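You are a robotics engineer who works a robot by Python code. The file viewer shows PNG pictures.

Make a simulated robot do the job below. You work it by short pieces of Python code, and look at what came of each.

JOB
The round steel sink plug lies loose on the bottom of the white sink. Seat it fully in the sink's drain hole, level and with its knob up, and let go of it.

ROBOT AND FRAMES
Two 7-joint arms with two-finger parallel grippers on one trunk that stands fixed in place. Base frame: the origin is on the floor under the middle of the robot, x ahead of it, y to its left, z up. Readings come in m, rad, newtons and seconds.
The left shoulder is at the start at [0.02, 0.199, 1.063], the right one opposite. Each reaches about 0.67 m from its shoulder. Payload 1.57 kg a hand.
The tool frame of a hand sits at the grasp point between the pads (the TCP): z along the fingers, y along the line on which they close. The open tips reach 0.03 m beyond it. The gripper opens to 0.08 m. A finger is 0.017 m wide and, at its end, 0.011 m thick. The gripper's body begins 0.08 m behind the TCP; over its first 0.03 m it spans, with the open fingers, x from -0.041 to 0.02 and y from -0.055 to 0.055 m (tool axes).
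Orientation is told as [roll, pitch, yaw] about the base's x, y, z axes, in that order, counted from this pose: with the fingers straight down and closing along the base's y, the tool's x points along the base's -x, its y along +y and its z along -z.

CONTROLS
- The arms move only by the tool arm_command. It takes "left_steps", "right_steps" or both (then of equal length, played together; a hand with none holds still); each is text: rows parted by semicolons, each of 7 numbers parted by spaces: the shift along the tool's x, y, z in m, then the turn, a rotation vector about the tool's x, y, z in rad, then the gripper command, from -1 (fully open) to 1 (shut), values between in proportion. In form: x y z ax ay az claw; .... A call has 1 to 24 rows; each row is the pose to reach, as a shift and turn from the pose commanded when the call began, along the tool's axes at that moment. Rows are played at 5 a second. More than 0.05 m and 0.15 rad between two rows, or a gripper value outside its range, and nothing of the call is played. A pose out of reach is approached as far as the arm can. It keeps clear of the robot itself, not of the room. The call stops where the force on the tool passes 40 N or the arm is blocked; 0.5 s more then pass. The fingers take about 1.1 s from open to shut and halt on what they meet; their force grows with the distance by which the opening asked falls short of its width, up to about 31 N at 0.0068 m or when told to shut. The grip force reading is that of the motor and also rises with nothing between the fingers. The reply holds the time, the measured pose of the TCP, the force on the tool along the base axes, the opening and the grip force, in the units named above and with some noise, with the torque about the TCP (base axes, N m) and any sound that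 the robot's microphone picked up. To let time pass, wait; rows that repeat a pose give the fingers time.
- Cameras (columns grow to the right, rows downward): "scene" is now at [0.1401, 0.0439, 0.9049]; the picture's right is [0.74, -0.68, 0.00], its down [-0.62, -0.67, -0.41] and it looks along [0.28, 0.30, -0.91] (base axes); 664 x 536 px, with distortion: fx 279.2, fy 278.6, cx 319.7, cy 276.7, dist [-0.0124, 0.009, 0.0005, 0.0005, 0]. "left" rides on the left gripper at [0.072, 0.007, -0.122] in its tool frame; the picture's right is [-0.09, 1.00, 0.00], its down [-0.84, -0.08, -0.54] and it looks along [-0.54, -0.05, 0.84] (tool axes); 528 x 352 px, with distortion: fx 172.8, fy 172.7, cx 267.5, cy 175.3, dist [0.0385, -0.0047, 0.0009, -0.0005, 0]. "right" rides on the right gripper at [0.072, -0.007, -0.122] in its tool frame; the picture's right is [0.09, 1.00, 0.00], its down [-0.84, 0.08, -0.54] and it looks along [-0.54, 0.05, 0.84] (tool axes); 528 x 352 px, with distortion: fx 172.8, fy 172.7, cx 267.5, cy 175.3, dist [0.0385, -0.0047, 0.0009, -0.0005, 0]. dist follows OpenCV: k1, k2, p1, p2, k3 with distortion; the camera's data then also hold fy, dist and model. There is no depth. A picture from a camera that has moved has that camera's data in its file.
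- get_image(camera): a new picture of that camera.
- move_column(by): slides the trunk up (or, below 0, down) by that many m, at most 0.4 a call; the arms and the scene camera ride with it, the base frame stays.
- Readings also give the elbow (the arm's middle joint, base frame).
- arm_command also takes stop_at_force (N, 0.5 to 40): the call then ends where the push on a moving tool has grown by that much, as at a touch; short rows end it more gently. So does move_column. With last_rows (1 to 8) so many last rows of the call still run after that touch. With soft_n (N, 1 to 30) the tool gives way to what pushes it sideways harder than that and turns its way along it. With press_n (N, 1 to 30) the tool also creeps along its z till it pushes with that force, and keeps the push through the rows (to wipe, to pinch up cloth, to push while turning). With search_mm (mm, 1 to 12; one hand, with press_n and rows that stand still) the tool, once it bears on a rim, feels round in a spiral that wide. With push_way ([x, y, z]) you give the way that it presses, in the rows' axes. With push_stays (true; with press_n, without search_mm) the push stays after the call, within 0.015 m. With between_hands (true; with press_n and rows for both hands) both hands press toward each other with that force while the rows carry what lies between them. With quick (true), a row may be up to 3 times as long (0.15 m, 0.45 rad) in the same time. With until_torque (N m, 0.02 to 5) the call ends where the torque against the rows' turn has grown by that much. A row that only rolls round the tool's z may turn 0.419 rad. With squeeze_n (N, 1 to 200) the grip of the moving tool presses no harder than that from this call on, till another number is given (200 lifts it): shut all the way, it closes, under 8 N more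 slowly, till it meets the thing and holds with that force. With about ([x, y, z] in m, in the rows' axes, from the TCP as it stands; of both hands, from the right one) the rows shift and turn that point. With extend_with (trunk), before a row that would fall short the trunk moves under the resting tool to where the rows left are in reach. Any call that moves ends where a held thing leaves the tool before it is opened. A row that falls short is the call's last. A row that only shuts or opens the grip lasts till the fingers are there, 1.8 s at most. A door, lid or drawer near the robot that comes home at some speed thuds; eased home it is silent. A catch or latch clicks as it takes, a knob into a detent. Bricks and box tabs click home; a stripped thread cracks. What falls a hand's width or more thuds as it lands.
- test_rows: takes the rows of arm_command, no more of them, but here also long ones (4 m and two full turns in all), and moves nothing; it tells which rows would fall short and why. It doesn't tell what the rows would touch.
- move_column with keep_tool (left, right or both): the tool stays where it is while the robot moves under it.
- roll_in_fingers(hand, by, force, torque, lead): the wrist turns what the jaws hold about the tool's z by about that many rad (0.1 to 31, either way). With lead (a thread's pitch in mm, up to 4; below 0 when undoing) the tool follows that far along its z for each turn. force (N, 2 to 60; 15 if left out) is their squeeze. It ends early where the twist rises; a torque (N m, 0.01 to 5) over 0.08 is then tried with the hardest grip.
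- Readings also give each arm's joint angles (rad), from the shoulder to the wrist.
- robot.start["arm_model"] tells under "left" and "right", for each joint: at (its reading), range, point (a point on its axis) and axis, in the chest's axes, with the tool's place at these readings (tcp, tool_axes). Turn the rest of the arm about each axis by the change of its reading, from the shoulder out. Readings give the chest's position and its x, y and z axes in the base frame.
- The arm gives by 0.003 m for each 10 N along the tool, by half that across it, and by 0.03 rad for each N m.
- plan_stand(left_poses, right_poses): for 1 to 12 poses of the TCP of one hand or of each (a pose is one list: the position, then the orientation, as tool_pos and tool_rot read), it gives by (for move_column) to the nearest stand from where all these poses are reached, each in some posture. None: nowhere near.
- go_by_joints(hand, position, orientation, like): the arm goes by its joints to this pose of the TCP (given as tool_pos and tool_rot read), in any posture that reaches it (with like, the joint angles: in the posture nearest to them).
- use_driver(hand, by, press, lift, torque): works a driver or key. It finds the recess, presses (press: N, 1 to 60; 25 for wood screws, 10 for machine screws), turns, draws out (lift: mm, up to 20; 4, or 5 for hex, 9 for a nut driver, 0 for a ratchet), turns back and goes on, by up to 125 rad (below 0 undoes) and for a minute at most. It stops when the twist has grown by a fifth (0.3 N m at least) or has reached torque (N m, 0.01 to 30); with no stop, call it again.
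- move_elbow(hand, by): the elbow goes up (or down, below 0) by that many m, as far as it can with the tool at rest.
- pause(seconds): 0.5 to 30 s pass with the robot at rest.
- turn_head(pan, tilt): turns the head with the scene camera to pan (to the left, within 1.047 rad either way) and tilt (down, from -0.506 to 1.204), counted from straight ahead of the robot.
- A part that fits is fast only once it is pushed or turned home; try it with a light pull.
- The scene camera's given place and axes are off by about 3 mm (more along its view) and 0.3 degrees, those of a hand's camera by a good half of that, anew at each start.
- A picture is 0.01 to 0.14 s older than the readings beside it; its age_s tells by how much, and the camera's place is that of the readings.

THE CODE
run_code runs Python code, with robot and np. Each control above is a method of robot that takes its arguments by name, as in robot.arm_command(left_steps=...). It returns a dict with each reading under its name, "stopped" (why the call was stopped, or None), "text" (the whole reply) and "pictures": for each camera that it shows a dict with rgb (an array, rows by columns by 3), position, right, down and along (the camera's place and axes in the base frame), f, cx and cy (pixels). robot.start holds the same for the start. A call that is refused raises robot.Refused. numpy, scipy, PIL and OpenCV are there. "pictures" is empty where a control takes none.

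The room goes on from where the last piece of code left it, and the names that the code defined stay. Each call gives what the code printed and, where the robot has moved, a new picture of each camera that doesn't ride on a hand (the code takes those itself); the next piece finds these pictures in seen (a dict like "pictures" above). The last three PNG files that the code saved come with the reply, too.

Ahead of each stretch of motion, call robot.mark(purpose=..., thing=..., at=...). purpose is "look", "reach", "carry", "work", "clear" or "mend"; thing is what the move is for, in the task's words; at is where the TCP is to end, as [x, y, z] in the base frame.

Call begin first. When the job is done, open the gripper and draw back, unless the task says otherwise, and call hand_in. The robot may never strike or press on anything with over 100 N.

Request:
begin()

```text
The code runs in /workdir/runs/start0.
time_s: 0.0
left_tool_pos: [0.3083, 0.266, 0.8464]
left_tool_rot: [0.0, 0.0, 0.0]
left_wrist_force: [-0.4, 0.2, -0.3]
left_wrist_torque: [-0.03, 0.02, -0.02]
left_opening: 0.0801
left_finger_force: 0.1
left_joint angles: [0.77, 0.941, -0.564, 1.984, 1.262, -2.011, 0.744]
left_elbow: [0.1442, 0.3827, 0.9683]
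right_tool_pos: [0.3049, -0.2998, 0.778]
right_tool_rot: [-0.001, 0.0, -0.001]
right_wrist_force: [1.0, -0.7, 0.4]
right_wrist_torque: [0.0, -0.01, 0.03]
right_opening: 0.0802
right_finger_force: 0.0
right_joint angles: [0.791, 1.166, -0.925, 1.897, 1.276, -1.576, 0.634]
right_elbow: [0.113, -0.4079, 0.9959]
trunk travel left (down, up): [-0.438, 0.802]
chest position: [-0.0004, -0.0001, 1.0622]
chest axes: [[1.0, 0.0004, 0.0], [-0.0004, 1.0, 0.0], [0.0, 0.0, 1.0]]
head pan, tilt: [0.829, 1.152]
at 0 s; pictures: scene
```

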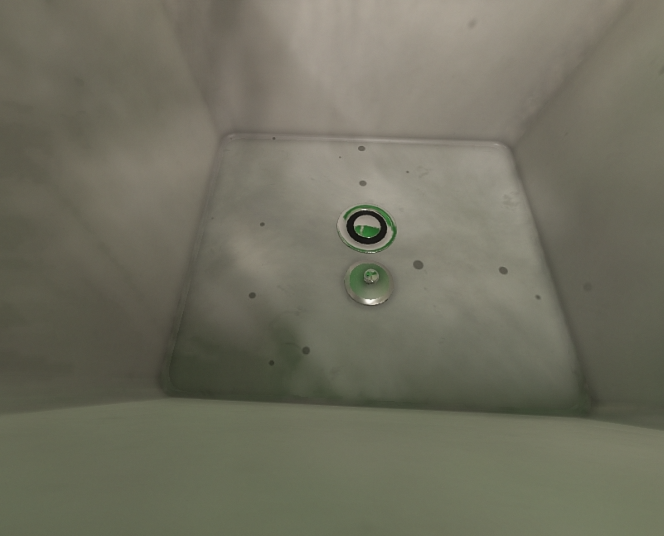

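```python
from PIL import Image
import cv2
print(robot.start.keys())
print(robot.start['arm_model'])
P={}
for c in ['scene','left','right']:
    r=robot.get_image(camera=c)
    p=r['pictures'][c]; P[c]=p
    print(c,{k:v for k,v in p.items() if k!='rgb'})
    im=Image.fromarray(p['rgb']); im.resize((im.width*2,im.height*2),Image.LANCZOS).save(c+'.png')
```

```text
dict_keys(['stopped', 'text', 'time_s', 'left_tool_pos', 'left_tool_rot', 'left_wrist_force', 'left_wrist_torque', 'left_opening', 'left_finger_force', 'left_joint angles', 'left_elbow', 'right_tool_pos', 'right_tool_rot', 'right_wrist_force', 'right_wrist_torque', 'right_opening', 'right_finger_force', 'right_joint angles', 'right_elbow', 'trunk travel left (down, up)', 'chest position', 'chest axes', 'head pan, tilt', 'pictures', 'arm_model'])
{'left': {'at': [0.76969, 0.94108, -0.56304, 1.98444, 1.26187, -2.0101, 0.74403], 'range': [[-1.15192, 2.96706], [-0.40143, 2.56563], [-2.56563, 2.56563], [0.03491, 2.51327], [-2.86234, 2.86234], [-2.00713, 2.00713], [-3.00197, 3.00197]], 'point': [[0.02, 0.1378, 0.0], [0.02, 0.1989, 0.0], [0.0494, 0.2569, -0.0303], [0.1418, 0.384, -0.0939], [0.2083, 0.3568, -0.071], [0.3083, 0.2648, -0.0072], [0.3083, 0.2648, -0.0622]], 'axis': [[0.0, -1.0, 0.0], [0.7181, 0.0, 0.6959], [-0.4098, -0.8082, 0.4229], [0.0923, -0.498, -0.8622], [-0.6662, 0.6126, -0.4252], [-0.6769, -0.7361, 0.0], [0.0, -0.0001, 1.0]], 'slides': [False, False, False, False, False, False, False], 'tcp': [0.3083, 0.2649, -0.2172], 'tool_axes': [[-1.0, -0.0005, 0.0], [-0.0005, 1.0, 0.0001], [0.0, 0.0001, -1.0]]}, 'right': {'at': [0.79098, 1.16571, -0.92485, 1.89665, 1.27584, -1.57603, 0.63408], 'range': [[-1.15192, 2.96706], [-0.40143, 2.56563], [-2.56563, 2.56563], [0.03491, 2.51327], [-2.86234, 2.86234], [-2.00713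, 2.00713], [-3.00197, 3.00197]], 'point': [[0.02, -0.1378, 0.0], [0.02, -0.1989, 0.0], [0.0401, -0.2649, -0.0199], [0.1118, -0.4105, -0.0686], [0.1836, -0.3888, -0.0759], [0.3046, -0.2999, -0.0751], [0.3046, -0.2999, -0.1301]], 'axis': [[0.0, -1.0, 0.0], [-0.7032, 0.0, -0.711], [0.2802, -0.919, -0.2772], [0.1682, -0.2373, 0.9568], [0.8057, 0.5923, 0.0052], [0.5924, -0.8057, 0.0], [0.0, 0.0, -1.0]], 'slides': [False, False, False, False, False, False, False], 'tcp': [0.3046, -0.2999, -0.2851], 'tool_axes': [[-1.0, 0.0001, 0.0], [0.0001, 1.0, 0.0], [0.0, 0.0, -1.0]]}}
scene {'position': array([0.1401, 0.0439, 0.9049]), 'right': array([ 0.7371, -0.6758,  0.    ]), 'down': array([-0.6172, -0.6731, -0.4075]), 'along': array([ 0.2754,  0.3003, -0.9132]), 'f': 279.2, 'cx': 319.7, 'cy': 276.7, 'fy': 278.6, 'dist': array([-0.0124,  0.009 ,  0.0005,  0.0005,  0.    ]), 'model': 'radial', 'age_s': 0.041}
left {'position': array([0.2353, 0.2718, 0.9686]), 'right': array([0.0911, 0.9958, 0.    ]), 'down': array([ 0.8366, -0.0766,  0.5424]), 'along': array([ 0.5401, -0.0494, -0.8401]), 'f': 172.8, 'cx': 267.5, 'cy': 175.3, 'fy': 172.7, 'dist': array([ 0.0385, -0.0047,  0.0009, -0.0005,  0.    ]), 'model': 'radial', 'age_s': 0.035}
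right {'position': array([ 0.2333, -0.3055,  0.8995]), 'right': array([-0.0919,  0.9957, -0.0015]), 'down': array([0.8369, 0.078 , 0.5418]), 'along': array([ 0.5397,  0.0485, -0.8405]), 'f': 172.8, 'cx': 267.5, 'cy': 175.3, 'fy': 172.7, 'dist': array([ 0.0385, -0.0047,  0.0009, -0.0005,  0.    ]), 'model': 'radial', 'age_s': 0.018}
at 0 s; pictures: scene.png, left.png, right.png
```

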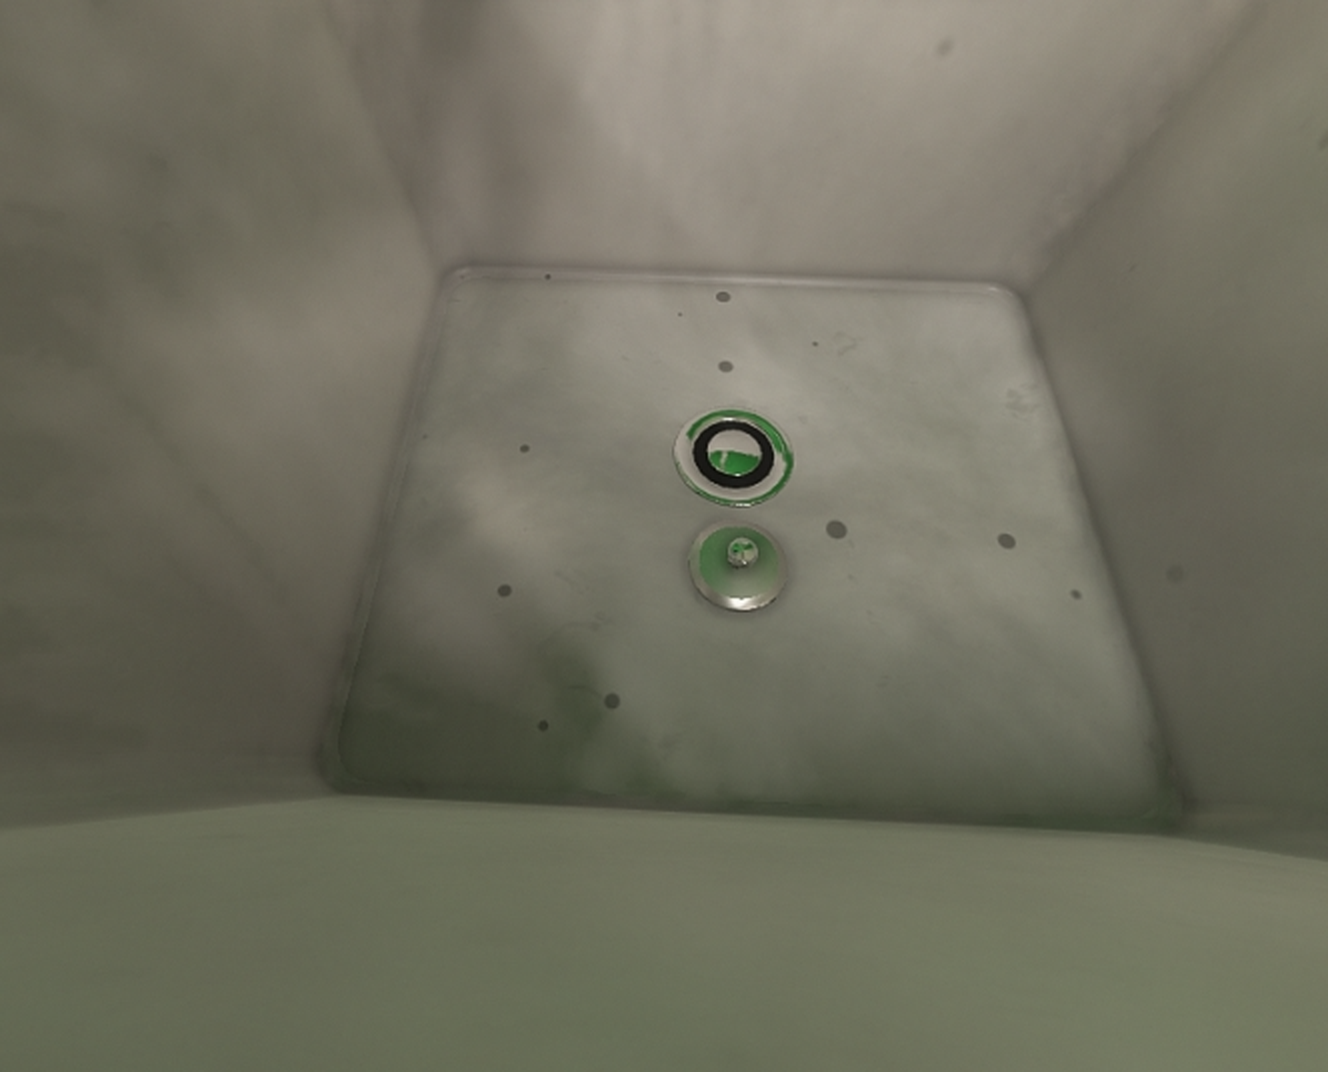

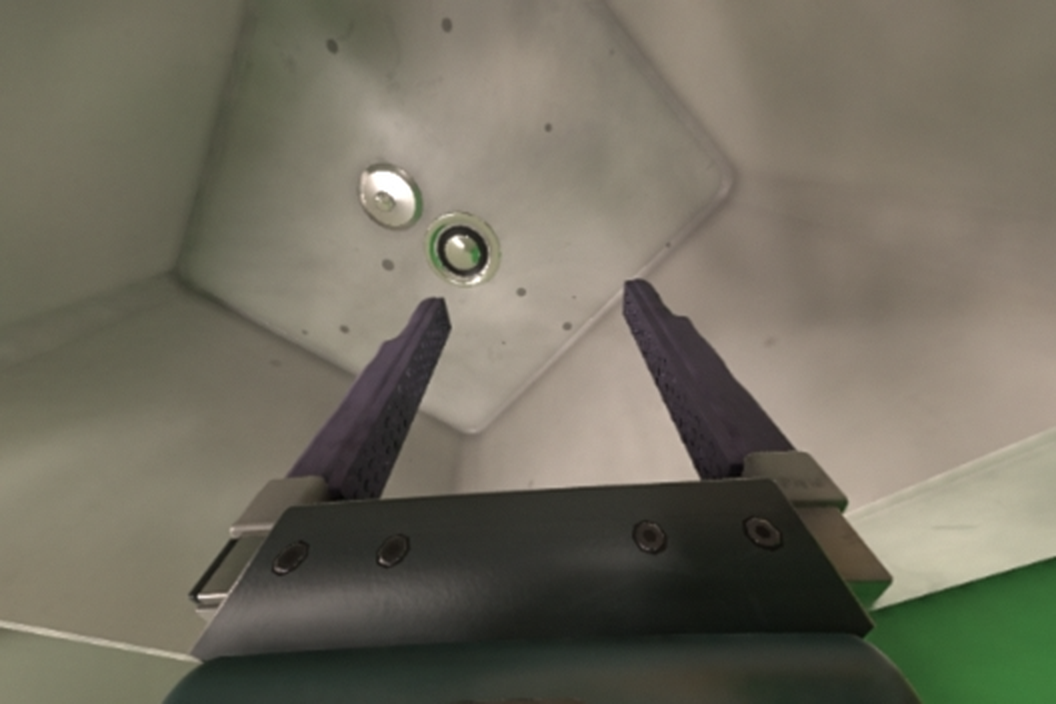

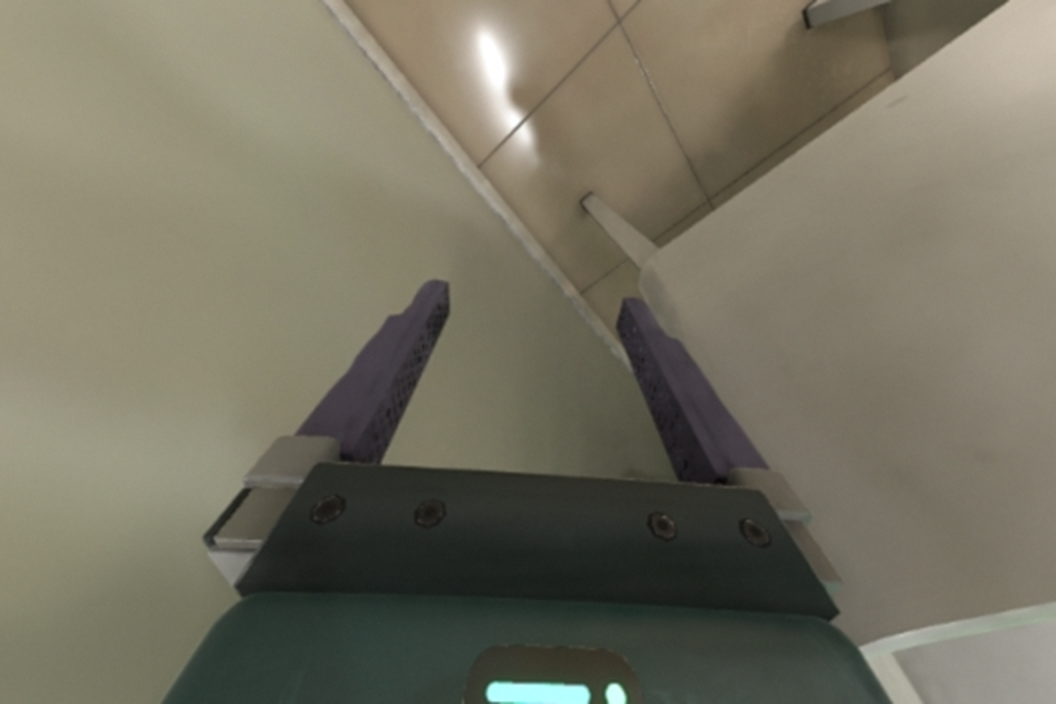

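```python
def ray(p,u,v):
    K=np.array([[p['f'],0,p['cx']],[0,p['fy'],p['cy']],[0,0,1]])
    x,y=cv2.undistortPoints(np.array([[[u,v]]],float),K,np.array(p['dist'])).ravel()
    d=x*p['right']+y*p['down']+p['along']
    return np.array(p['position']),d/np.linalg.norm(d)
def proj(p,X):
    X=np.atleast_2d(X)-p['position']
    R=np.array([p['right'],p['down'],p['along']])
    K=np.array([[p['f'],0,p['cx']],[0,p['fy'],p['cy']],[0,0,1]])
    return cv2.projectPoints((X@R.T).astype(float),np.zeros(3),np.zeros(3),K,np.array(p['dist']))[0].reshape(-1,2)
def tri(rs):
    A=np.zeros((3,3));b=np.zeros(3)
    for o,d in rs:
        M=np.eye(3)-np.outer(d,d);A+=M;b+=M@o
    X=np.linalg.solve(A,b)
    return X,[np.linalg.norm(np.cross(X-o,d)) for o,d in rs]
def onz(p,u,v,z):
    o,d=ray(p,u,v);return o+d*(z-o[2])/d[2]
def crop(p,u0,v0,u1,v1,s,name):
    Image.fromarray(p['rgb'][v0:v1,u0:u1]).resize(((u1-u0)*s,(v1-v0)*s),Image.BICUBIC).save(name)
np.set_printoptions(precision=4,suppress=True)
pairs={'drain':((733,455),(462,250)),'knob':((742,550),(384,201)),'spot1':((836,529),(388,265)),'spot2':((1006,541),(344,329)),'spot3':((726,366),(521,292)),'spot4':((723,297),(567,326)),'spot5':((524,448),(548,127)),'spot6':((504,591),(447,25)),'spot7':((612,701),(333,46)),'cornerFL':((455,268),(735,180)),'cornerFR':((1020,288),(472,432)),'cornerNR':((1185,825),(176,272))}
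for k,(a,b) in pairs.items():
    print(k,*tri([ray(P['scene'],a[0]/2-.25,a[1]/2-.25),ray(P['left'],b[0]/2-.25,b[1]/2-.25)]))
crop(P['scene'],320,190,420,320,8,'a.png')
crop(P['left'],165,70,265,155,10,'b.png')
```

```text
drain [0.3513 0.1725 0.5538] [np.float64(0.0009442899836935498), np.float64(0.0009442899836935675)]
knob [0.2875 0.1091 0.5794] [np.float64(0.0008735864788195596), np.float64(0.0008735864788195784)]
spot1 [0.3603 0.0801 0.5548] [np.float64(0.00023545983740662422), np.float64(0.00023545983740664523)]
spot2 [ 0.441  -0.0062  0.5551] [np.float64(0.0009668079741620703), np.float64(0.0009668079741621473)]
spot3 [0.4115 0.2367 0.552 ] [np.float64(0.0005646668886337829), np.float64(0.0005646668886337196)]
spot4 [0.4677 0.2939 0.5503] [np.float64(0.0004818863751194704), np.float64(0.0004818863751194846)]
spot5 [0.2394 0.2836 0.5538] [np.float64(0.001534083930784848), np.float64(0.001534083930784872)]
spot6 [0.1592 0.2012 0.5542] [np.float64(0.0014728522927390545), np.float64(0.0014728522927390224)]
spot7 [0.1647 0.0979 0.5557] [np.float64(0.001315428201471873), np.float64(0.0013154282014719064)]
cornerFL [0.3076 0.4749 0.559 ] [np.float64(0.004293466645947069), np.float64(0.004293466645947082)]
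cornerFR [0.6576 0.124  0.5546] [np.float64(0.004386145192832915), np.float64(0.004386145192832795)]
cornerNR [ 0.3471 -0.1611  0.5689] [np.float64(0.0030373516812731306), np.float64(0.0030373516812731735)]
at 0 s; pictures: a.png, b.png
```

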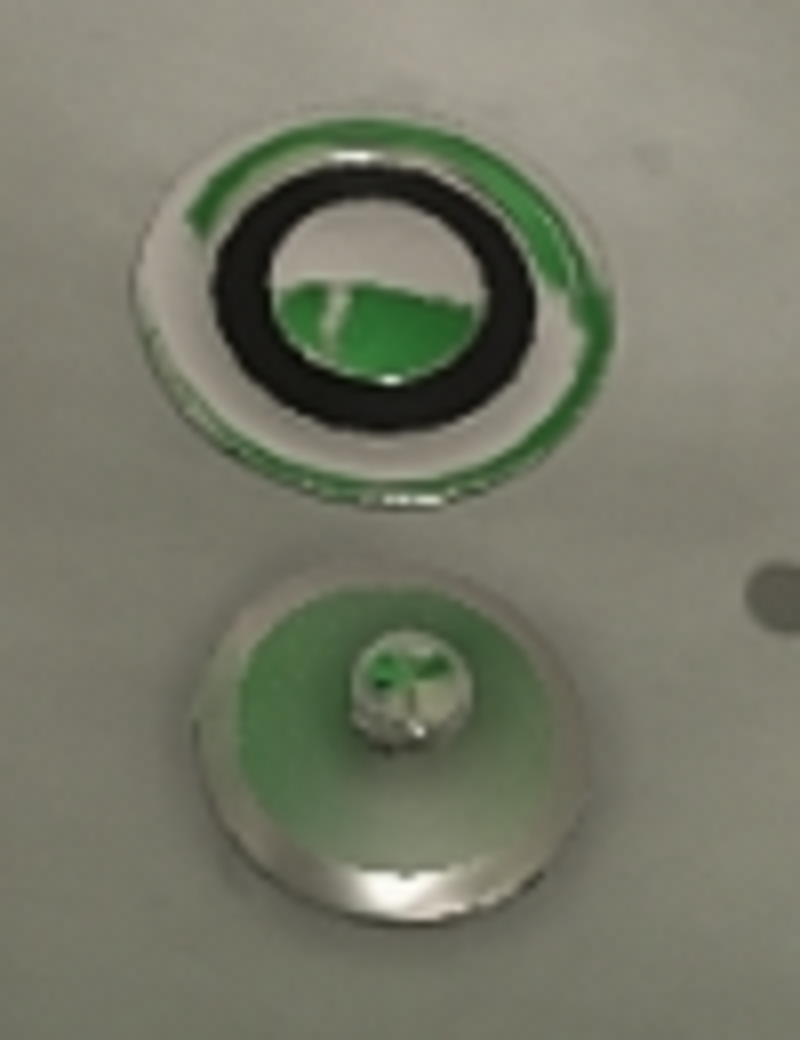

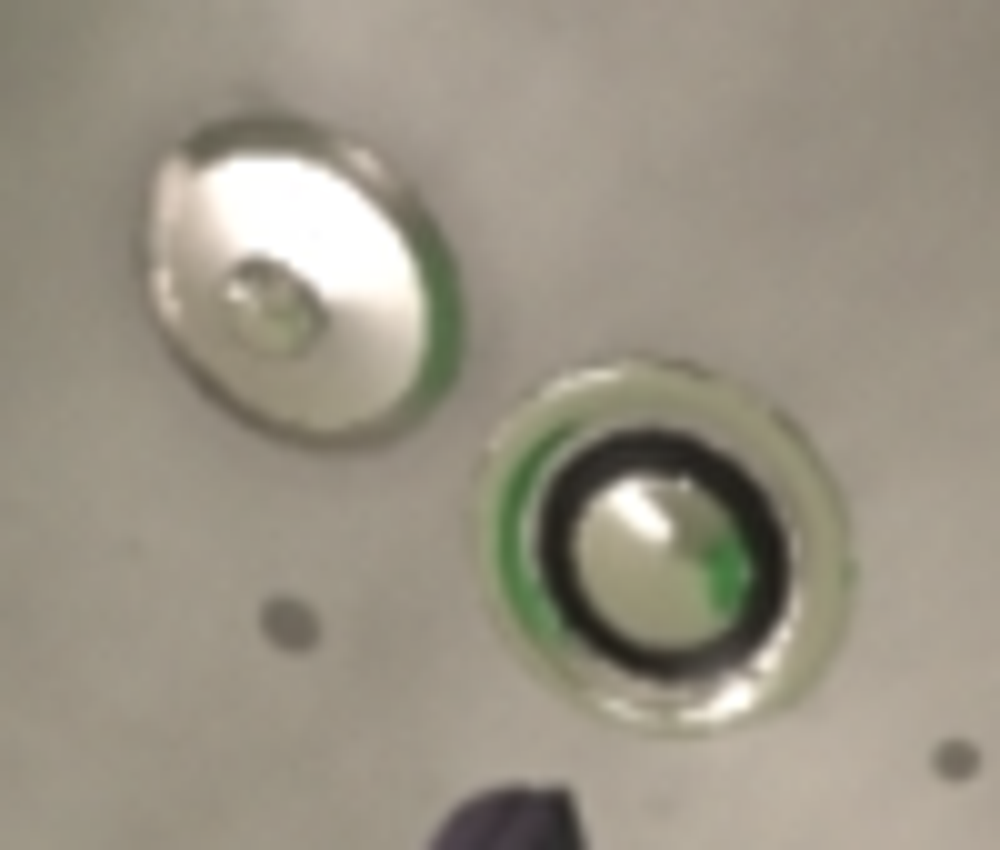

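```python
from scipy.optimize import least_squares
def avg(cam,n=8):
    ps=[robot.get_image(camera=cam)['pictures'][cam] for _ in range(n)]
    p=dict(ps[0]); p['rgb']=np.mean([q['rgb'] for q in ps],0).round().astype(np.uint8)
    for k in ['position','right','down','along']: p[k]=np.mean([q[k] for q in ps],0)
    return p
def cp(pts,u0,v0,s): return [((x+.5)/s-.5+u0,(y+.5)/s-.5+v0) for x,y in pts]
def fitcirc(obs,x0):
    def res(x):
        out=[]
        for p,pts in obs:
            for u,v in pts:
                X=onz(p,u,v,x[2]); out.append(np.linalg.norm(X[:2]-x[:2])-x[3])
        return out
    s=least_squares(res,x0); return s.x,np.std(s.fun)
S,L=P['scene'],P['left']
c={
'flange':([(131,280),(360,108),(617,320),(400,512),(200,435),(560,450),(550,185)],[(475,520),(630,355),(857,570),(680,738),(790,425),(530,660)]),
'blackout':([(212,295),(360,164),(538,310),(380,433),(260,385),(495,390),(480,205),(255,200)],[(538,545),(650,428),(791,565),(675,682),(750,470),(575,635)]),
'blackin':([(271,285),(375,197),(489,295),(385,385)],[(574,550),(655,472),(752,570),(670,652)]),
'plugout':([(193,735),(385,555),(594,750),(400,925),(255,865),(535,875)],[(143,240),(260,115),(466,320),(335,452),(400,180),(205,385)]),
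'plugin':([(238,725),(385,586),(553,735),(400,873)],[(178,240),(260,152),(428,320),(335,432)]),
'knob':([(351,690),(410,630),(473,690),(412,748)],[(224,298),(262,255),(322,315),(280,358)]),
}
for k,(a,b) in c.items():
    print(k,*fitcirc([(S,cp(a,320,190,8)),(L,cp(b,165,70,10))],[0.33,0.15,0.56,0.03]))
for k,(u,v) in {'NL':(330,785),'NR':(1185,825),'FL':(450,268),'FR':(1025,288)}.items(): print(k,onz(S,u/2,v/2,0.556))
for u,v in [(0,623),(195,660),(850,512),(1055,430),(880,608),(1055,556)]: print('L',u,v,ray(L,u/2,v/2)[1])
for u,v in [(862,648),(1055,605),(900,700),(640,275),(1010,0)]: print('R',u,v,ray(P['right'],u/2,v/2)[1])
for yaw in [0,-0.4,-0.8,0.4,0.8]:
    print(yaw,robot.plan_stand(left_poses=[[0.288,0.109,0.68,0,0,yaw],[0.288,0.109,0.59,0,0,yaw],[0.351,0.173,0.58,0,0,yaw]])['text'])
```

```text
flange [0.3533 0.1733 0.5517 0.0454] 0.0005709101107912211
blackout [0.3528 0.1734 0.5542 0.0302] 0.00045962279568834304
blackin [0.3534 0.1728 0.5558 0.021 ] 0.000620723628549868
plugout [0.2881 0.1089 0.5579 0.0336] 0.000683360003931865
plugin [0.2885 0.1087 0.561  0.0267] 0.0007789731070996158
knob [0.2879 0.1085 0.5775 0.01  ] 0.000688497255349326
NL [0.0137 0.1714 0.556 ]
NR [ 0.3582 -0.172   0.556 ]
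FL [0.3096 0.4788 0.556 ]
FR [0.6656 0.1188 0.556 ]
L 0 623 [ 0.5373 -0.8108 -0.2323]
L 195 660 [ 0.7238 -0.6486 -0.2352]
L 850 512 [ 0.7089  0.5646 -0.4228]
L 1055 430 [ 0.4851  0.7709 -0.4128]
L 880 608 [ 0.786  0.545 -0.292]
L 1055 556 [ 0.6235  0.7238 -0.2954]
R 862 648 [ 0.7245  0.6416 -0.2517]
R 1055 605 [ 0.5296  0.8099 -0.2521]
R 900 700 [ 0.7309  0.6555 -0.1901]
R 640 275 [ 0.3087  0.3117 -0.8986]
R 1010 0 [-0.2     0.6659 -0.7187]
0 by: -0.1
-0.4 by: -0.1
-0.8 by: -0.1
0.4 by: -0.1
0.8 by: -0.1
at 0 s; pictures: scene
```

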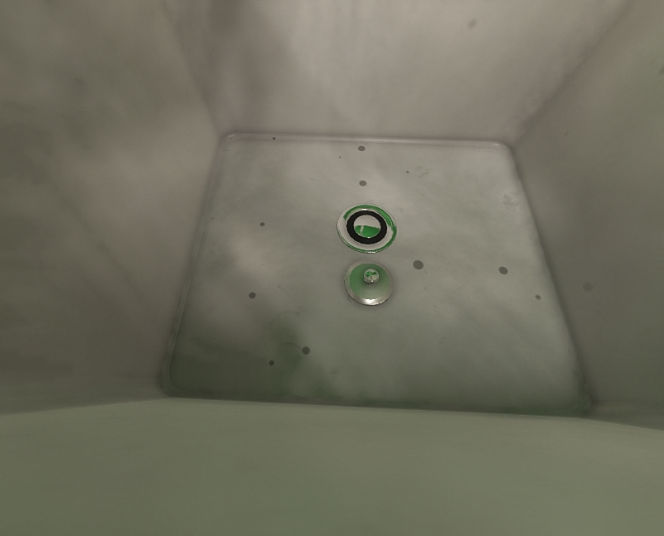

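```python
from scipy.spatial.transform import Rotation as Rot
R0=np.diag([-1.,1,-1])
def Rm(rpy): return Rot.from_euler('xyz',rpy).as_matrix()@R0
def rows(p0,r0,poses):
    A=Rm(r0);out=[]
    for p,r,g in poses:
        d=A.T@(np.array(p)-p0); w=Rot.from_matrix(A.T@Rm(r)).as_rotvec()
        out.append(' '.join('%.5f'%x for x in [*d,*w,g]))
    return '; '.join(out)
p0=np.array(robot.start['left_tool_pos']);r0=np.array(robot.start['left_tool_rot'])
for yaw in [0,-0.4,-0.8,0.4,0.8]:
    t=robot.test_rows(left_steps=rows(p0,r0,[([0.288,0.109,0.68],[0,0,yaw],0),([0.288,0.109,0.59],[0,0,yaw],0),([0.353,0.173,0.62],[0,0,yaw],0),([0.353,0.173,0.58],[0,0,yaw],0)]))
    print(yaw,t['text'])
print(t.keys())
print(robot.plan_stand(left_poses=[[0.288,0.109,0.59,0,0,0]])['text'],robot.plan_stand(left_poses=[[0.353,0.173,0.58,0,0,0]])['text'],robot.plan_stand(left_poses=[[0.288,0.109,0.68,0,0,0]])['text'])
```

```text
0 every row is in reach
-0.4 every row is in reach
-0.8 every row is in reach
0.4 every row is in reach
0.8 every row is in reach
dict_keys(['stopped', 'text', 'every row is in reach', 'pictures'])
by: -0.1 by: -0.2 by: 0.0
at 0 s; pictures: scene
```

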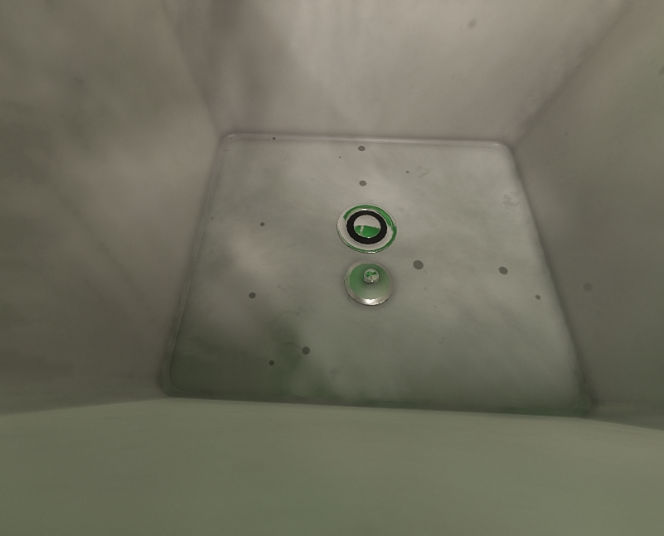

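```python
M=robot.start['arm_model']['left'];chest=np.array(robot.start['chest position'])
def fk(q):
    Rr=np.eye(3);t=np.zeros(3);pts=[]
    for i in range(7):
        a=np.array(M['axis'][i]);pt=np.array(M['point'][i])
        pts.append(Rr@pt+t+chest)
        Ri=Rot.from_rotvec(a/np.linalg.norm(a)*(q[i]-M['at'][i])).as_matrix()
        t=t+Rr@(pt-Ri@pt);Rr=Rr@Ri
    return Rr@np.array(M['tcp'])+t+chest,Rr@np.array(M['tool_axes']).T,np.array(pts)
lo,hi=np.array(M['range']).T
def ik(p,r,q0):
    def res(q):
        a,b,_=fk(q);return np.r_[(a-p)*10,Rot.from_matrix(b.T@Rm(r)).as_rotvec(),(q-q0)*0.01]
    s=least_squares(res,np.clip(q0,lo+1e-4,hi-1e-4),bounds=(lo,hi));return s.x
def nt(p): return np.array([(p[0]+p[1])*.7071,(p[0]-p[1])*.7071,p[2]])
for yaw in [0,0.8,-0.8]:
    q=np.array(M['at']);pp=p0;rr=r0
    for tp in [[0.295,0.15,0.75],[0.288,0.109,0.66],[0.288,0.109,0.595],[0.353,0.173,0.62],[0.353,0.173,0.585]]:
        tp=np.array(tp);tr=np.array([0,0,yaw])
        for s in np.linspace(0.1,1,10): q=ik(pp+(tp-pp)*s,rr+(tr-rr)*s,q)
        pp,rr=tp,tr;a,b,pts=fk(q)
        print(yaw,a,q,'elbow',nt(pts[3]),'wrist',nt(pts[5]))
```

```text
0 [0.295 0.15  0.75 ] [ 0.6521  0.603  -0.8569  1.9734  0.915  -1.8846  0.9894] elbow [ 0.3378 -0.1121  0.907 ] wrist [0.3146 0.1026 0.96  ]
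0 [0.288 0.109 0.66 ] [ 0.5457  0.4457 -1.0218  1.7072  0.6898 -1.6326  0.9662] elbow [ 0.3041 -0.0944  0.8765] wrist [0.2807 0.1266 0.87  ]
0 [0.288 0.109 0.595] [ 0.4937  0.3708 -1.0755  1.4259  0.6156 -1.3965  0.8801] elbow [ 0.2858 -0.0876  0.8644] wrist [0.2807 0.1266 0.805 ]
0 [0.353 0.173 0.62 ] [ 0.6505  0.4362 -0.9822  1.221   0.7808 -1.3755  0.6117] elbow [ 0.3169 -0.0793  0.8911] wrist [0.3719 0.1273 0.83  ]
0 [0.353 0.173 0.585] [ 0.6407  0.3543 -1.0006  1.0102  0.7627 -1.2401  0.5374] elbow [ 0.3046 -0.0647  0.8846] wrist [0.3719 0.1273 0.795 ]
0.8 [0.295 0.15  0.75 ] [ 0.5743  0.5396 -0.7474  1.9731  0.8345 -1.9594  1.7226] elbow [ 0.3243 -0.1091  0.8926] wrist [0.3147 0.1026 0.96  ]
0.8 [0.288 0.109 0.66 ] [ 0.4748  0.4013 -0.9181  1.707   0.6162 -1.6838  1.6988] elbow [ 0.2908 -0.0955  0.8664] wrist [0.2807 0.1267 0.87  ]
0.8 [0.288 0.109 0.595] [ 0.4322  0.3355 -0.9705  1.4257  0.546  -1.4364  1.6182] elbow [ 0.2742 -0.0895  0.8568] wrist [0.2807 0.1267 0.805 ]
0.8 [0.353 0.173 0.62 ] [ 0.6001  0.4015 -0.8743  1.2206  0.7047 -1.4175  1.365 ] elbow [ 0.3083 -0.0789  0.8835] wrist [0.3719 0.1274 0.83  ]
0.8 [0.353 0.173 0.585] [ 0.5989  0.3256 -0.8937  1.0097  0.6848 -1.2748  1.2957] elbow [ 0.2974 -0.0646  0.8788] wrist [0.3719 0.1274 0.795 ]
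-0.8 [0.295 0.15  0.75 ] [ 0.7234  0.6487 -0.9531  1.9737  0.9749 -1.8207  0.2376] elbow [ 0.3479 -0.1136  0.9196] wrist [0.3146 0.1025 0.96  ]
-0.8 [0.288 0.109 0.66 ] [ 0.6088  0.4772 -1.1112  1.7075  0.7475 -1.587   0.2186] elbow [ 0.3144 -0.0927  0.8857] wrist [0.2806 0.1266 0.87  ]
-0.8 [0.288 0.109 0.595] [ 0.548   0.3954 -1.165   1.4262  0.6716 -1.3603  0.1293] elbow [ 0.2948 -0.0852  0.8712] wrist [0.2806 0.1266 0.805 ]
-0.8 [0.353 0.173 0.62 ] [ 0.6958  0.4611 -1.0742  1.2214  0.8427 -1.3382 -0.1518] elbow [ 0.3236 -0.0789  0.8979] wrist [0.3719 0.1273 0.83  ]
-0.8 [0.353 0.173 0.585] [ 0.6782  0.3749 -1.0912  1.0107  0.827  -1.2089 -0.2298] elbow [ 0.3102 -0.0642  0.8898] wrist [0.3719 0.1273 0.795 ]
at 0 s; pictures: none, as the robot has not moved
```

```python
def ik_el(p,r,q0,ez):
    def res(q):
        a,b,pts=fk(q);return np.r_[(a-p)*10,Rot.from_matrix(b.T@Rm(r)).as_rotvec(),(pts[3][2]-ez)*5,(q-q0)*0.001]
    return least_squares(res,np.clip(q0,lo+1e-4,hi-1e-4),bounds=(lo,hi)).x
def clear(pts):
    seg=np.vstack([np.linspace(pts[1],pts[3],15),np.linspace(pts[3],pts[5],15)])
    s=np.array([nt(x) for x in seg])
    return np.hypot(s[:,1]+0.13,np.maximum(s[:,2]-0.868,0)).min().round(3),np.hypot(s[:,0]-0.13,np.maximum(s[:,2]-0.868,0)).min().round(3)
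for up in [0.06,0.1,0.14]:
    q=ik_el(p0,r0,np.array(M['at']),0.968+up);pp=p0;rr=r0;print(up,q)
    for tp,yaw in [([0.298,0.185,0.78],-0.2),([0.288,0.109,0.68],-0.35),([0.288,0.109,0.595],-0.35),([0.353,0.173,0.62],-0.35),([0.353,0.173,0.585],-0.35)]:
        tp=np.array(tp);tr=np.array([0,0,yaw])
        for s in np.linspace(0.1,1,10): q=ik(pp+(tp-pp)*s,rr+(tr-rr)*s,q)
        pp,rr=tp,tr;a,b,pts=fk(q)
        print('  ',a,q,'elbow',nt(pts[3]),clear(pts))
```

```text
0.06 [ 1.201   1.1356 -1.1442  1.9807  1.4647 -1.7123  0.8047]
   [0.298 0.185 0.78 ] [ 1.0816  0.8902 -1.2822  2.0283  1.2565 -1.6127  0.8871] elbow [ 0.3833 -0.1384  0.9888] (np.float64(0.121), np.float64(0.192))
   [0.288 0.109 0.68 ] [ 0.9177  0.566  -1.4643  1.7754  0.9818 -1.4401  0.8689] elbow [ 0.352  -0.0795  0.9332] (np.float64(0.082), np.float64(0.152))
   [0.288 0.109 0.595] [ 0.7827  0.4437 -1.5336  1.4259  0.8787 -1.1945  0.7554] elbow [ 0.3242 -0.0689  0.9017] (np.float64(0.07), np.float64(0.151))
   [0.353 0.173 0.62 ] [ 0.8976  0.5175 -1.4533  1.2211  1.079  -1.1731  0.4192] elbow [ 0.3455 -0.0711  0.9269] (np.float64(0.083), np.float64(0.173))
   [0.353 0.173 0.585] [ 0.8445  0.4212 -1.4618  1.0103  1.08   -1.0679  0.3301] elbow [ 0.3292 -0.0568  0.9122] (np.float64(0.086), np.float64(0.163))
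0.1 [ 1.6454  1.1645 -1.6852  1.9806  1.5797 -1.5171  0.8142]
   [0.298 0.185 0.78 ] [ 1.4794  0.9015 -1.7692  2.0282  1.3976 -1.3552  0.9512] elbow [ 0.3942 -0.1298  1.0416] (np.float64(0.169), np.float64(0.196))
   [0.288 0.109 0.68 ] [ 1.2331  0.5395 -1.8721  1.7753  1.1623 -1.1858  1.0115] elbow [ 0.3698 -0.0548  0.9826] (np.float64(0.137), np.float64(0.152))
   [0.288 0.109 0.595] [ 1.0354  0.4062 -1.9281  1.4258  1.08   -0.9858  0.9129] elbow [ 0.3416 -0.0415  0.9372] (np.float64(0.112), np.float64(0.151))
   [0.353 0.173 0.62 ] [ 1.1187  0.5012 -1.856   1.2209  1.3223 -0.9785  0.5048] elbow [ 0.359  -0.0536  0.9586] (np.float64(0.119), np.float64(0.184))
   [0.353 0.173 0.585] [ 1.0242  0.407  -1.8501  1.0101  1.3473 -0.901   0.4047] elbow [ 0.3411 -0.0413  0.9366] (np.float64(0.112), np.float64(0.175))
0.14 [ 2.0522  1.0969 -2.1901  1.9806  1.6977 -1.3199  0.8006]
   [0.298 0.185 0.78 ] [ 1.8202  0.8019 -2.1993  2.0282  1.5324 -1.0949  0.9805] elbow [ 0.3927 -0.1109  1.0921] (np.float64(0.194), np.float64(0.196))
   [0.288 0.109 0.68 ] [ 1.4868  0.4235 -2.2164  1.7753  1.3157 -0.9292  1.1127] elbow [ 0.3693 -0.0241  1.0274] (np.float64(0.185), np.float64(0.152))
   [0.288 0.109 0.595] [ 1.2308  0.3002 -2.2588  1.4258  1.2548 -0.776   1.0286] elbow [ 0.3432 -0.0107  0.9683] (np.float64(0.153), np.float64(0.151))
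   [0.353 0.173 0.62 ] [ 1.2832  0.4307 -2.1776  1.2209  1.5413 -0.8046  0.536 ] elbow [ 0.3617 -0.0331  0.9837] (np.float64(0.151), np.float64(0.19))
   [0.353 0.173 0.585] [ 1.1549  0.351  -2.1539  1.0101  1.5829 -0.7576  0.4253] elbow [ 0.3442 -0.0244  0.9552] (np.float64(0.137), np.float64(0.181))
at 0 s; pictures: none, as the robot has not moved
```

```python
def show(r):
    print({k:r[k] for k in ['stopped','time_s','left_tool_pos','left_tool_rot','left_wrist_force','left_wrist_torque','left_opening','left_finger_force','left_elbow','left_joint angles','chest position'] if k in r}); print('elbow nt',nt(r['left_elbow']))
def G(w): return 1-2*w/0.08
def ease(n): 
    s=np.arange(1,n+1)/n; return s*s*(3-2*s)
tgt=np.array([0.288,0.109,0.70])
robot.mark(purpose='reach',thing='sink plug',at=[0.288,0.109,0.596])
r=robot.move_elbow(hand='left',by=0.1);show(r);print(r['text'][:300])
cur_p=np.array(r['left_tool_pos']);cur_r=np.array(r['left_tool_rot'])
if r['left_elbow'][2]>1.03:
    ctrl=np.array([0.291,0.13,0.80]);tr=np.array([0,0,-0.35])
    poses=[((1-s)**2*cur_p+2*s*(1-s)*ctrl+s*s*tgt,cur_r+(tr-cur_r)*s,G(0.08-0.035*s)) for s in ease(13)]
    st=rows(cur_p,cur_r,poses);t=robot.test_rows(left_steps=st);print(t['text'])
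    if 'every row' in t['text']:
        r=robot.arm_command(left_steps=st);show(r);cur_p,cur_r=tgt.copy(),tr.copy()
        L1=avg('left',4);crop(L1,0,0,528,352,2,'left.png')
```

```text
{'stopped': None, 'time_s': 1.8, 'left_tool_pos': [0.3083, 0.266, 0.8462], 'left_tool_rot': [0.0, 0.0, 0.0], 'left_wrist_force': [0.3, 0.1, -0.2], 'left_wrist_torque': [0.0, -0.02, 0.0], 'left_opening': 0.0801, 'left_finger_force': 0.0, 'left_elbow': [0.1376, 0.408, 1.067], 'left_joint angles': [1.571, 1.164, -1.613, 1.984, 1.553, -1.532, 0.822], 'chest position': [0.0003, 0.0004, 1.0652]}
elbow nt [ 0.3858 -0.1912  1.067 ]
time_s: 1.8
left_tool_pos: [0.3083, 0.266, 0.8462]
left_tool_rot: [0.0, 0.0, 0.0]
left_wrist_force: [0.3, 0.1, -0.2]
left_wrist_torque: [0.0, -0.02, 0.0]
left_opening: 0.0801
left_finger_force: 0.0
left_joint angles: [1.571, 1.164, -1.613, 1.984, 1.553, -1.532, 0.822]
left_elbow: [0.1376, 0.408, 1.0
every row is in reach
{'stopped': None, 'time_s': 5.1, 'left_tool_pos': [0.2874, 0.1079, 0.6988], 'left_tool_rot': [0.0, -0.001, -0.348], 'left_wrist_force': [0.0, 0.2, -0.9], 'left_wrist_torque': [0.03, 0.0, -0.01], 'left_opening': 0.0441, 'left_finger_force': 0.0, 'left_elbow': [0.223, 0.3063, 0.9923], 'left_joint angles': [1.262, 0.56, -1.84, 1.836, 1.185, -1.237, 1.03], 'chest position': [0.0001, -0.0004, 1.0636]}
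elbow nt [ 0.3743 -0.0589  0.9923]
at 5 s; pictures: scene, left.png
```

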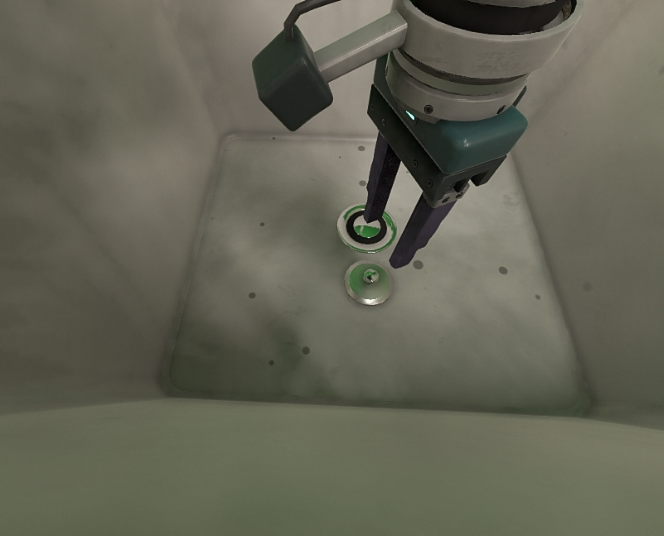

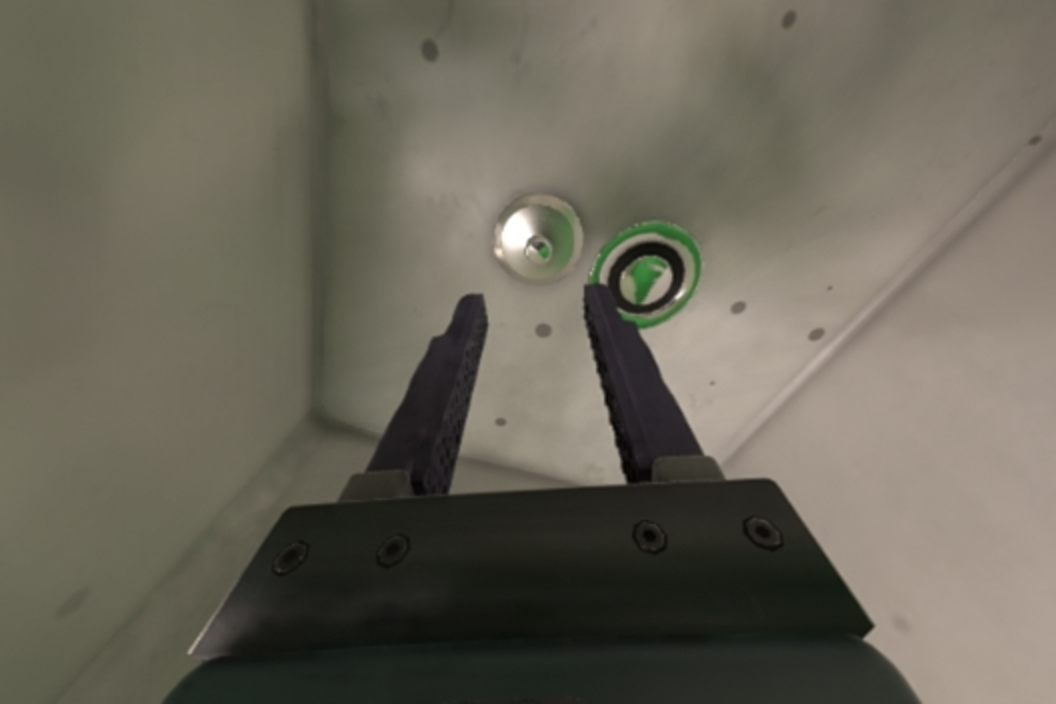

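```python
L1=avg('left',8);S1=avg('scene',8)
crop(L1,240,90,360,170,10,'a.png');crop(S1,335,250,405,315,14,'b.png')
print(L1['position'],S1['position'])
print(proj(L1,[[0.2879,0.1085,0.5775],[0.2881,0.1089,0.558],[0.353,0.1733,0.554]]))
```

```text
[0.2211 0.1375 0.8222] [0.1401 0.0438 0.905 ]
[[268.9255 124.7385]
 [269.1277 120.8862]
 [321.8864 139.6686]]
at 5 s; pictures: a.png, b.png
```

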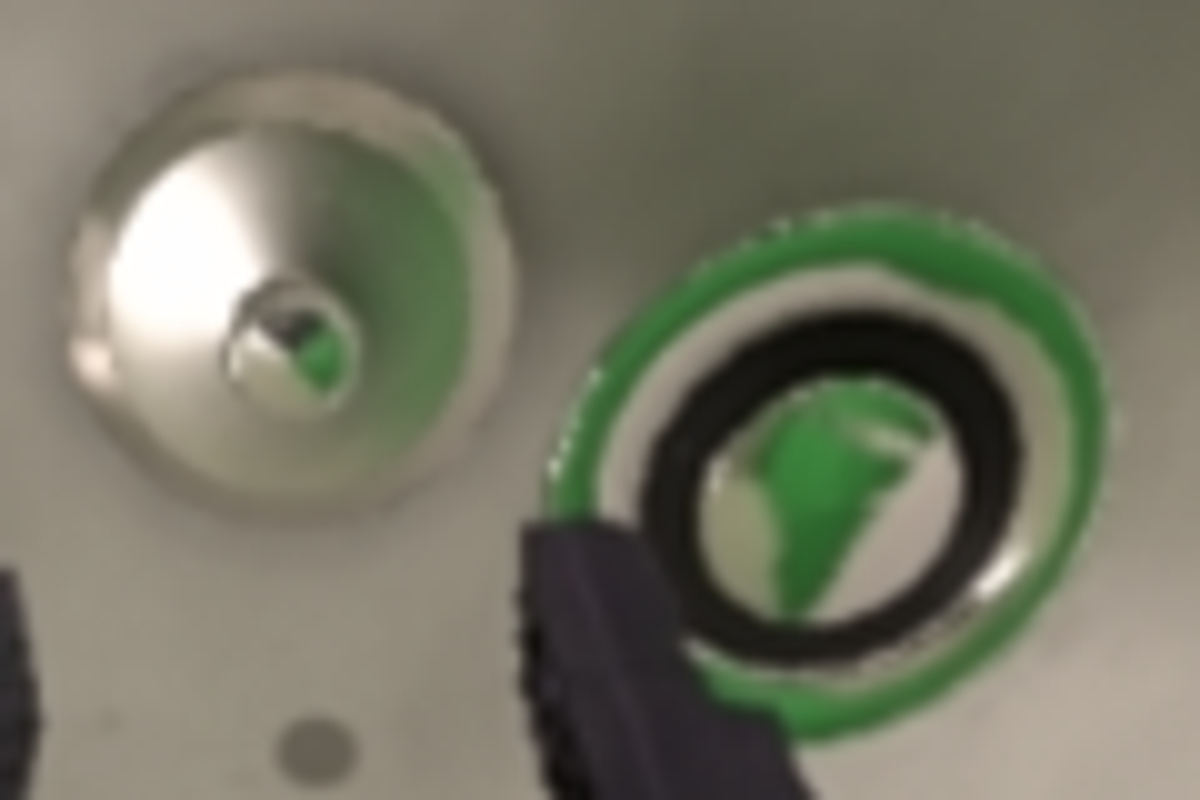

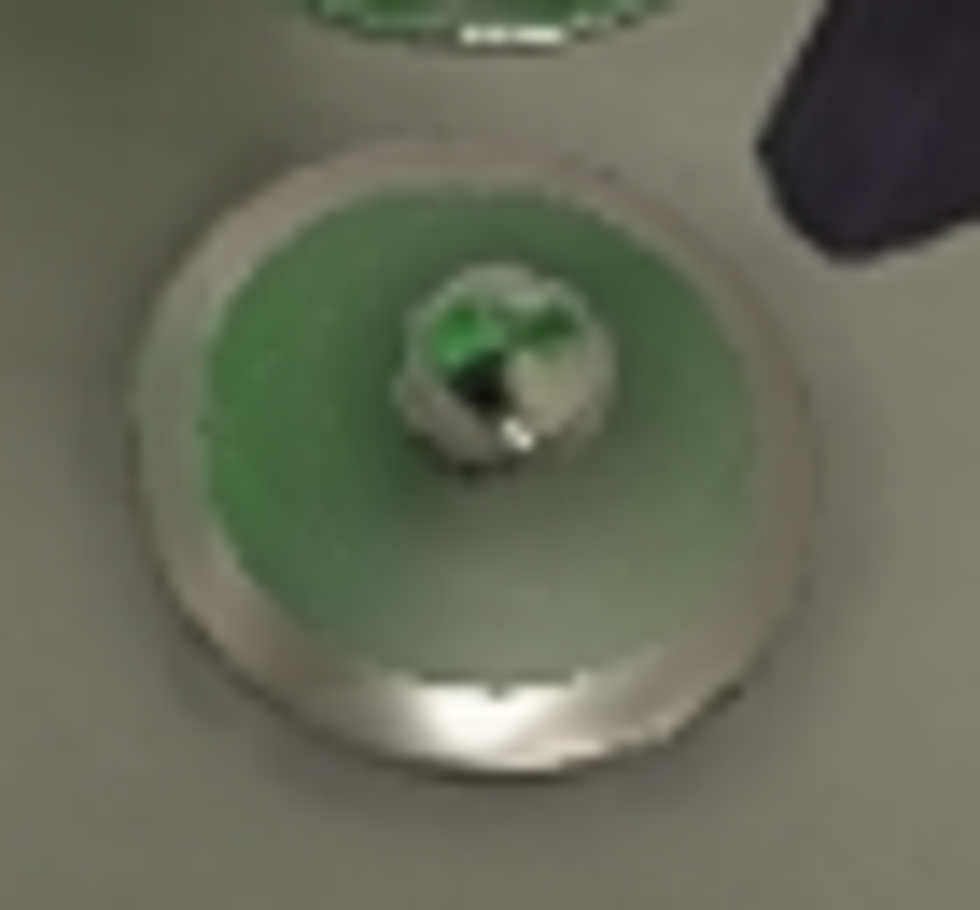

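```python
from scipy.ndimage import map_coordinates
def blob(p,X,rad=6):
    u,v=proj(p,X)[0];g=p['rgb'].astype(float).mean(2)
    if not(rad+2<u<g.shape[1]-rad-2 and rad+2<v<g.shape[0]-rad-2): return None
    for _ in range(3):
        iu,iv=int(round(u)),int(round(v));w=g[iv-rad:iv+rad+1,iu-rad:iu+rad+1]
        bg=np.median(np.r_[w[0],w[-1],w[:,0],w[:,-1]]);d=bg-w;d=np.clip(d-0.35*d.max(),0,None)
        yy,xx=np.mgrid[-rad:rad+1,-rad:rad+1];u=iu+(d*xx).sum()/d.sum();v=iv+(d*yy).sum()/d.sum()
    return np.array([u,v])
spots=np.array([[0.3603,0.0801,0.5548],[0.441,-0.0062,0.5551],[0.4115,0.2367,0.552],[0.4677,0.2939,0.5503],[0.2394,0.2836,0.5538],[0.1592,0.2012,0.5542],[0.1647,0.0979,0.5557]])
def edge(p,c,sign,w=0.004,angs=None):
    g=p['rgb'].astype(float).max(2);out=[]
    for a in (np.linspace(0,2*np.pi,48,endpoint=False) if angs is None else angs):
        rr=np.linspace(c[3]-w,c[3]+w,41);X=np.c_[c[0]+rr*np.cos(a),c[1]+rr*np.sin(a),np.full(41,c[2])]
        uv=proj(p,X);val=np.log(map_coordinates(g,[uv[:,1],uv[:,0]],order=3).clip(1)+40);d=np.gradient(val)*sign
        i=d.argmax()
        if 3<i<37: out.append(uv[i])
    return np.array(out)
views=[(S,0),(L,1),(L1,1)]
ob=[[blob(p,X,7) for X in spots] for p,_ in views]
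circ={'black':([0.3528,0.1734,0.5542,0.0302],[edge(p,[0.353,0.1736,0.5542,0.0302],1) for p,_ in views]),
'blackin':([0.3534,0.1728,0.5558,0.021],[edge(p,[0.353,0.1736,0.555,0.021],-1) for p,_ in views]),
'flange':([0.3533,0.1733,0.552,0.0454],[cp(c['flange'][0],320,190,8),cp(c['flange'][1],165,70,10),cp([(546,490),(595,368),(700,265),(880,202),(1050,275),(1113,420),(1050,610),(820,745)],240,90,10)]),
'plugout':([0.288,0.109,0.558,0.0336],[cp([(130,430),(440,135),(822,470),(510,778),(215,650),(735,690),(230,215),(700,235)],335,250,14),cp(c['plugout'][1],165,70,10),cp([(68,300),(295,70),(520,290),(295,515),(450,130),(135,140),(135,450),(455,450)],240,90,10)]),
'plugin':([0.288,0.109,0.561,0.0267],[cp([(205,420),(470,187),(757,450),(500,685),(290,605),(680,620),(280,250),(680,275)],335,250,14),cp(c['plugin'][1],165,70,10),cp([(108,295),(290,124),(473,300),(295,482),(160,180),(420,175),(420,430)],240,90,10)]),
'knob':([0.288,0.1085,0.5775,0.01],[cp([(402,360),(505,262),(617,365),(510,465)],335,250,14),cp(c['knob'][1],165,70,10),cp([(228,352),(293,288),(360,352),(295,418)],240,90,10)])}
def adj(p,e):
    Rc=np.array([p['right'],p['down'],p['along']]).T;Rn=Rc@Rot.from_rotvec(e[3:]).as_matrix()
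    q=dict(p);q['position']=p['position']+Rc@e[:3];q['right'],q['down'],q['along']=Rn.T;return q
sig=np.array([.002,.002,.003,.004,.004,.004,.0012,.0012,.002,.0025,.0025,.0025])
def res(x):
    out=list(x[:12]/sig);sp=x[12:33].reshape(-1,3);cs=x[33:].reshape(-1,4)
    for i,(p,k) in enumerate(views):
        q=adj(p,x[6*k:6*k+6])
        for j in range(7):
            if ob[i][j] is not None: out+=list((proj(q,sp[j])[0]-ob[i][j])/0.2)
        for cc,(nm,(_,o)) in zip(cs,circ.items()):
            for u,v in o[i]: out.append((np.linalg.norm(onz(q,u,v,cc[2])[:2]-cc[:2])-cc[3])/0.0007)
    return out
s=least_squares(res,np.r_[np.zeros(12),spots.ravel(),np.ravel([v[0] for v in circ.values()])],loss='soft_l1',x_scale=0.001)
E=s.x[:12].reshape(2,6);print(E);print(s.x[12:33].reshape(-1,3))
for nm,cc in zip(circ,s.x[33:].reshape(-1,4)):print(nm,cc)
print(np.std(s.fun))
```

```text
[[-0.0007  0.0003 -0.0042 -0.0015 -0.0005 -0.0022]
 [-0.0001 -0.0001  0.0011  0.0001 -0.0011 -0.0003]]
[[ 0.3599  0.0794  0.5548]
 [ 0.4415 -0.007   0.555 ]
 [ 0.4095  0.2366  0.5544]
 [ 0.4652  0.2933  0.554 ]
 [ 0.2388  0.2834  0.5546]
 [ 0.1583  0.2008  0.5548]
 [ 0.1625  0.0967  0.5523]]
black [0.3521 0.173  0.5552 0.0296]
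blackin [0.3524 0.1728 0.5572 0.0211]
flange [0.3534 0.173  0.5519 0.0454]
plugout [0.2881 0.1083 0.5566 0.0336]
plugin [0.2879 0.1083 0.5607 0.0266]
knob [0.288  0.1081 0.5767 0.0098]
0.7130457889155906
at 5 s; pictures: none, as the robot has not moved
```

```python
def go(poses,**kw):
    global cur_p,cur_r
    r=robot.arm_command(left_steps=rows(cur_p,cur_r,poses),**kw);show(r)
    if r['stopped'] is None and not kw.get('press_n'): cur_p,cur_r=np.array(poses[-1][0],float),np.array(poses[-1][1],float)
    else: cur_p,cur_r=np.array(r['left_tool_pos']),np.array(r['left_tool_rot'])
    return r
tgt=np.array([0.2883,0.1087,0.600])
robot.mark(purpose='reach',thing='sink plug',at=tgt.tolist())
r=go([(cur_p+(tgt-cur_p)*s,cur_r,G(0.045)) for s in ease(8)])
L2=avg('left',8);S2=avg('scene',8)
crop(L2,205,85,405,215,6,'a.png');crop(S2,315,195,425,315,9,'b.png')
```

```text
{'stopped': None, 'time_s': 7.0, 'left_tool_pos': [0.2873, 0.107, 0.6003], 'left_tool_rot': [0.0, -0.001, -0.348], 'left_wrist_force': [-0.3, -0.1, 0.1], 'left_wrist_torque': [0.0, -0.01, 0.0], 'left_opening': 0.0441, 'left_finger_force': 0.1, 'left_elbow': [0.2094, 0.275, 0.9344], 'left_joint angles': [1.019, 0.415, -1.888, 1.443, 1.059, -1.019, 0.913], 'chest position': [0.0001, -0.0004, 1.0636]}
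elbow nt [ 0.3425 -0.0464  0.9344]
at 7 s; pictures: scene, a.png, b.png
```

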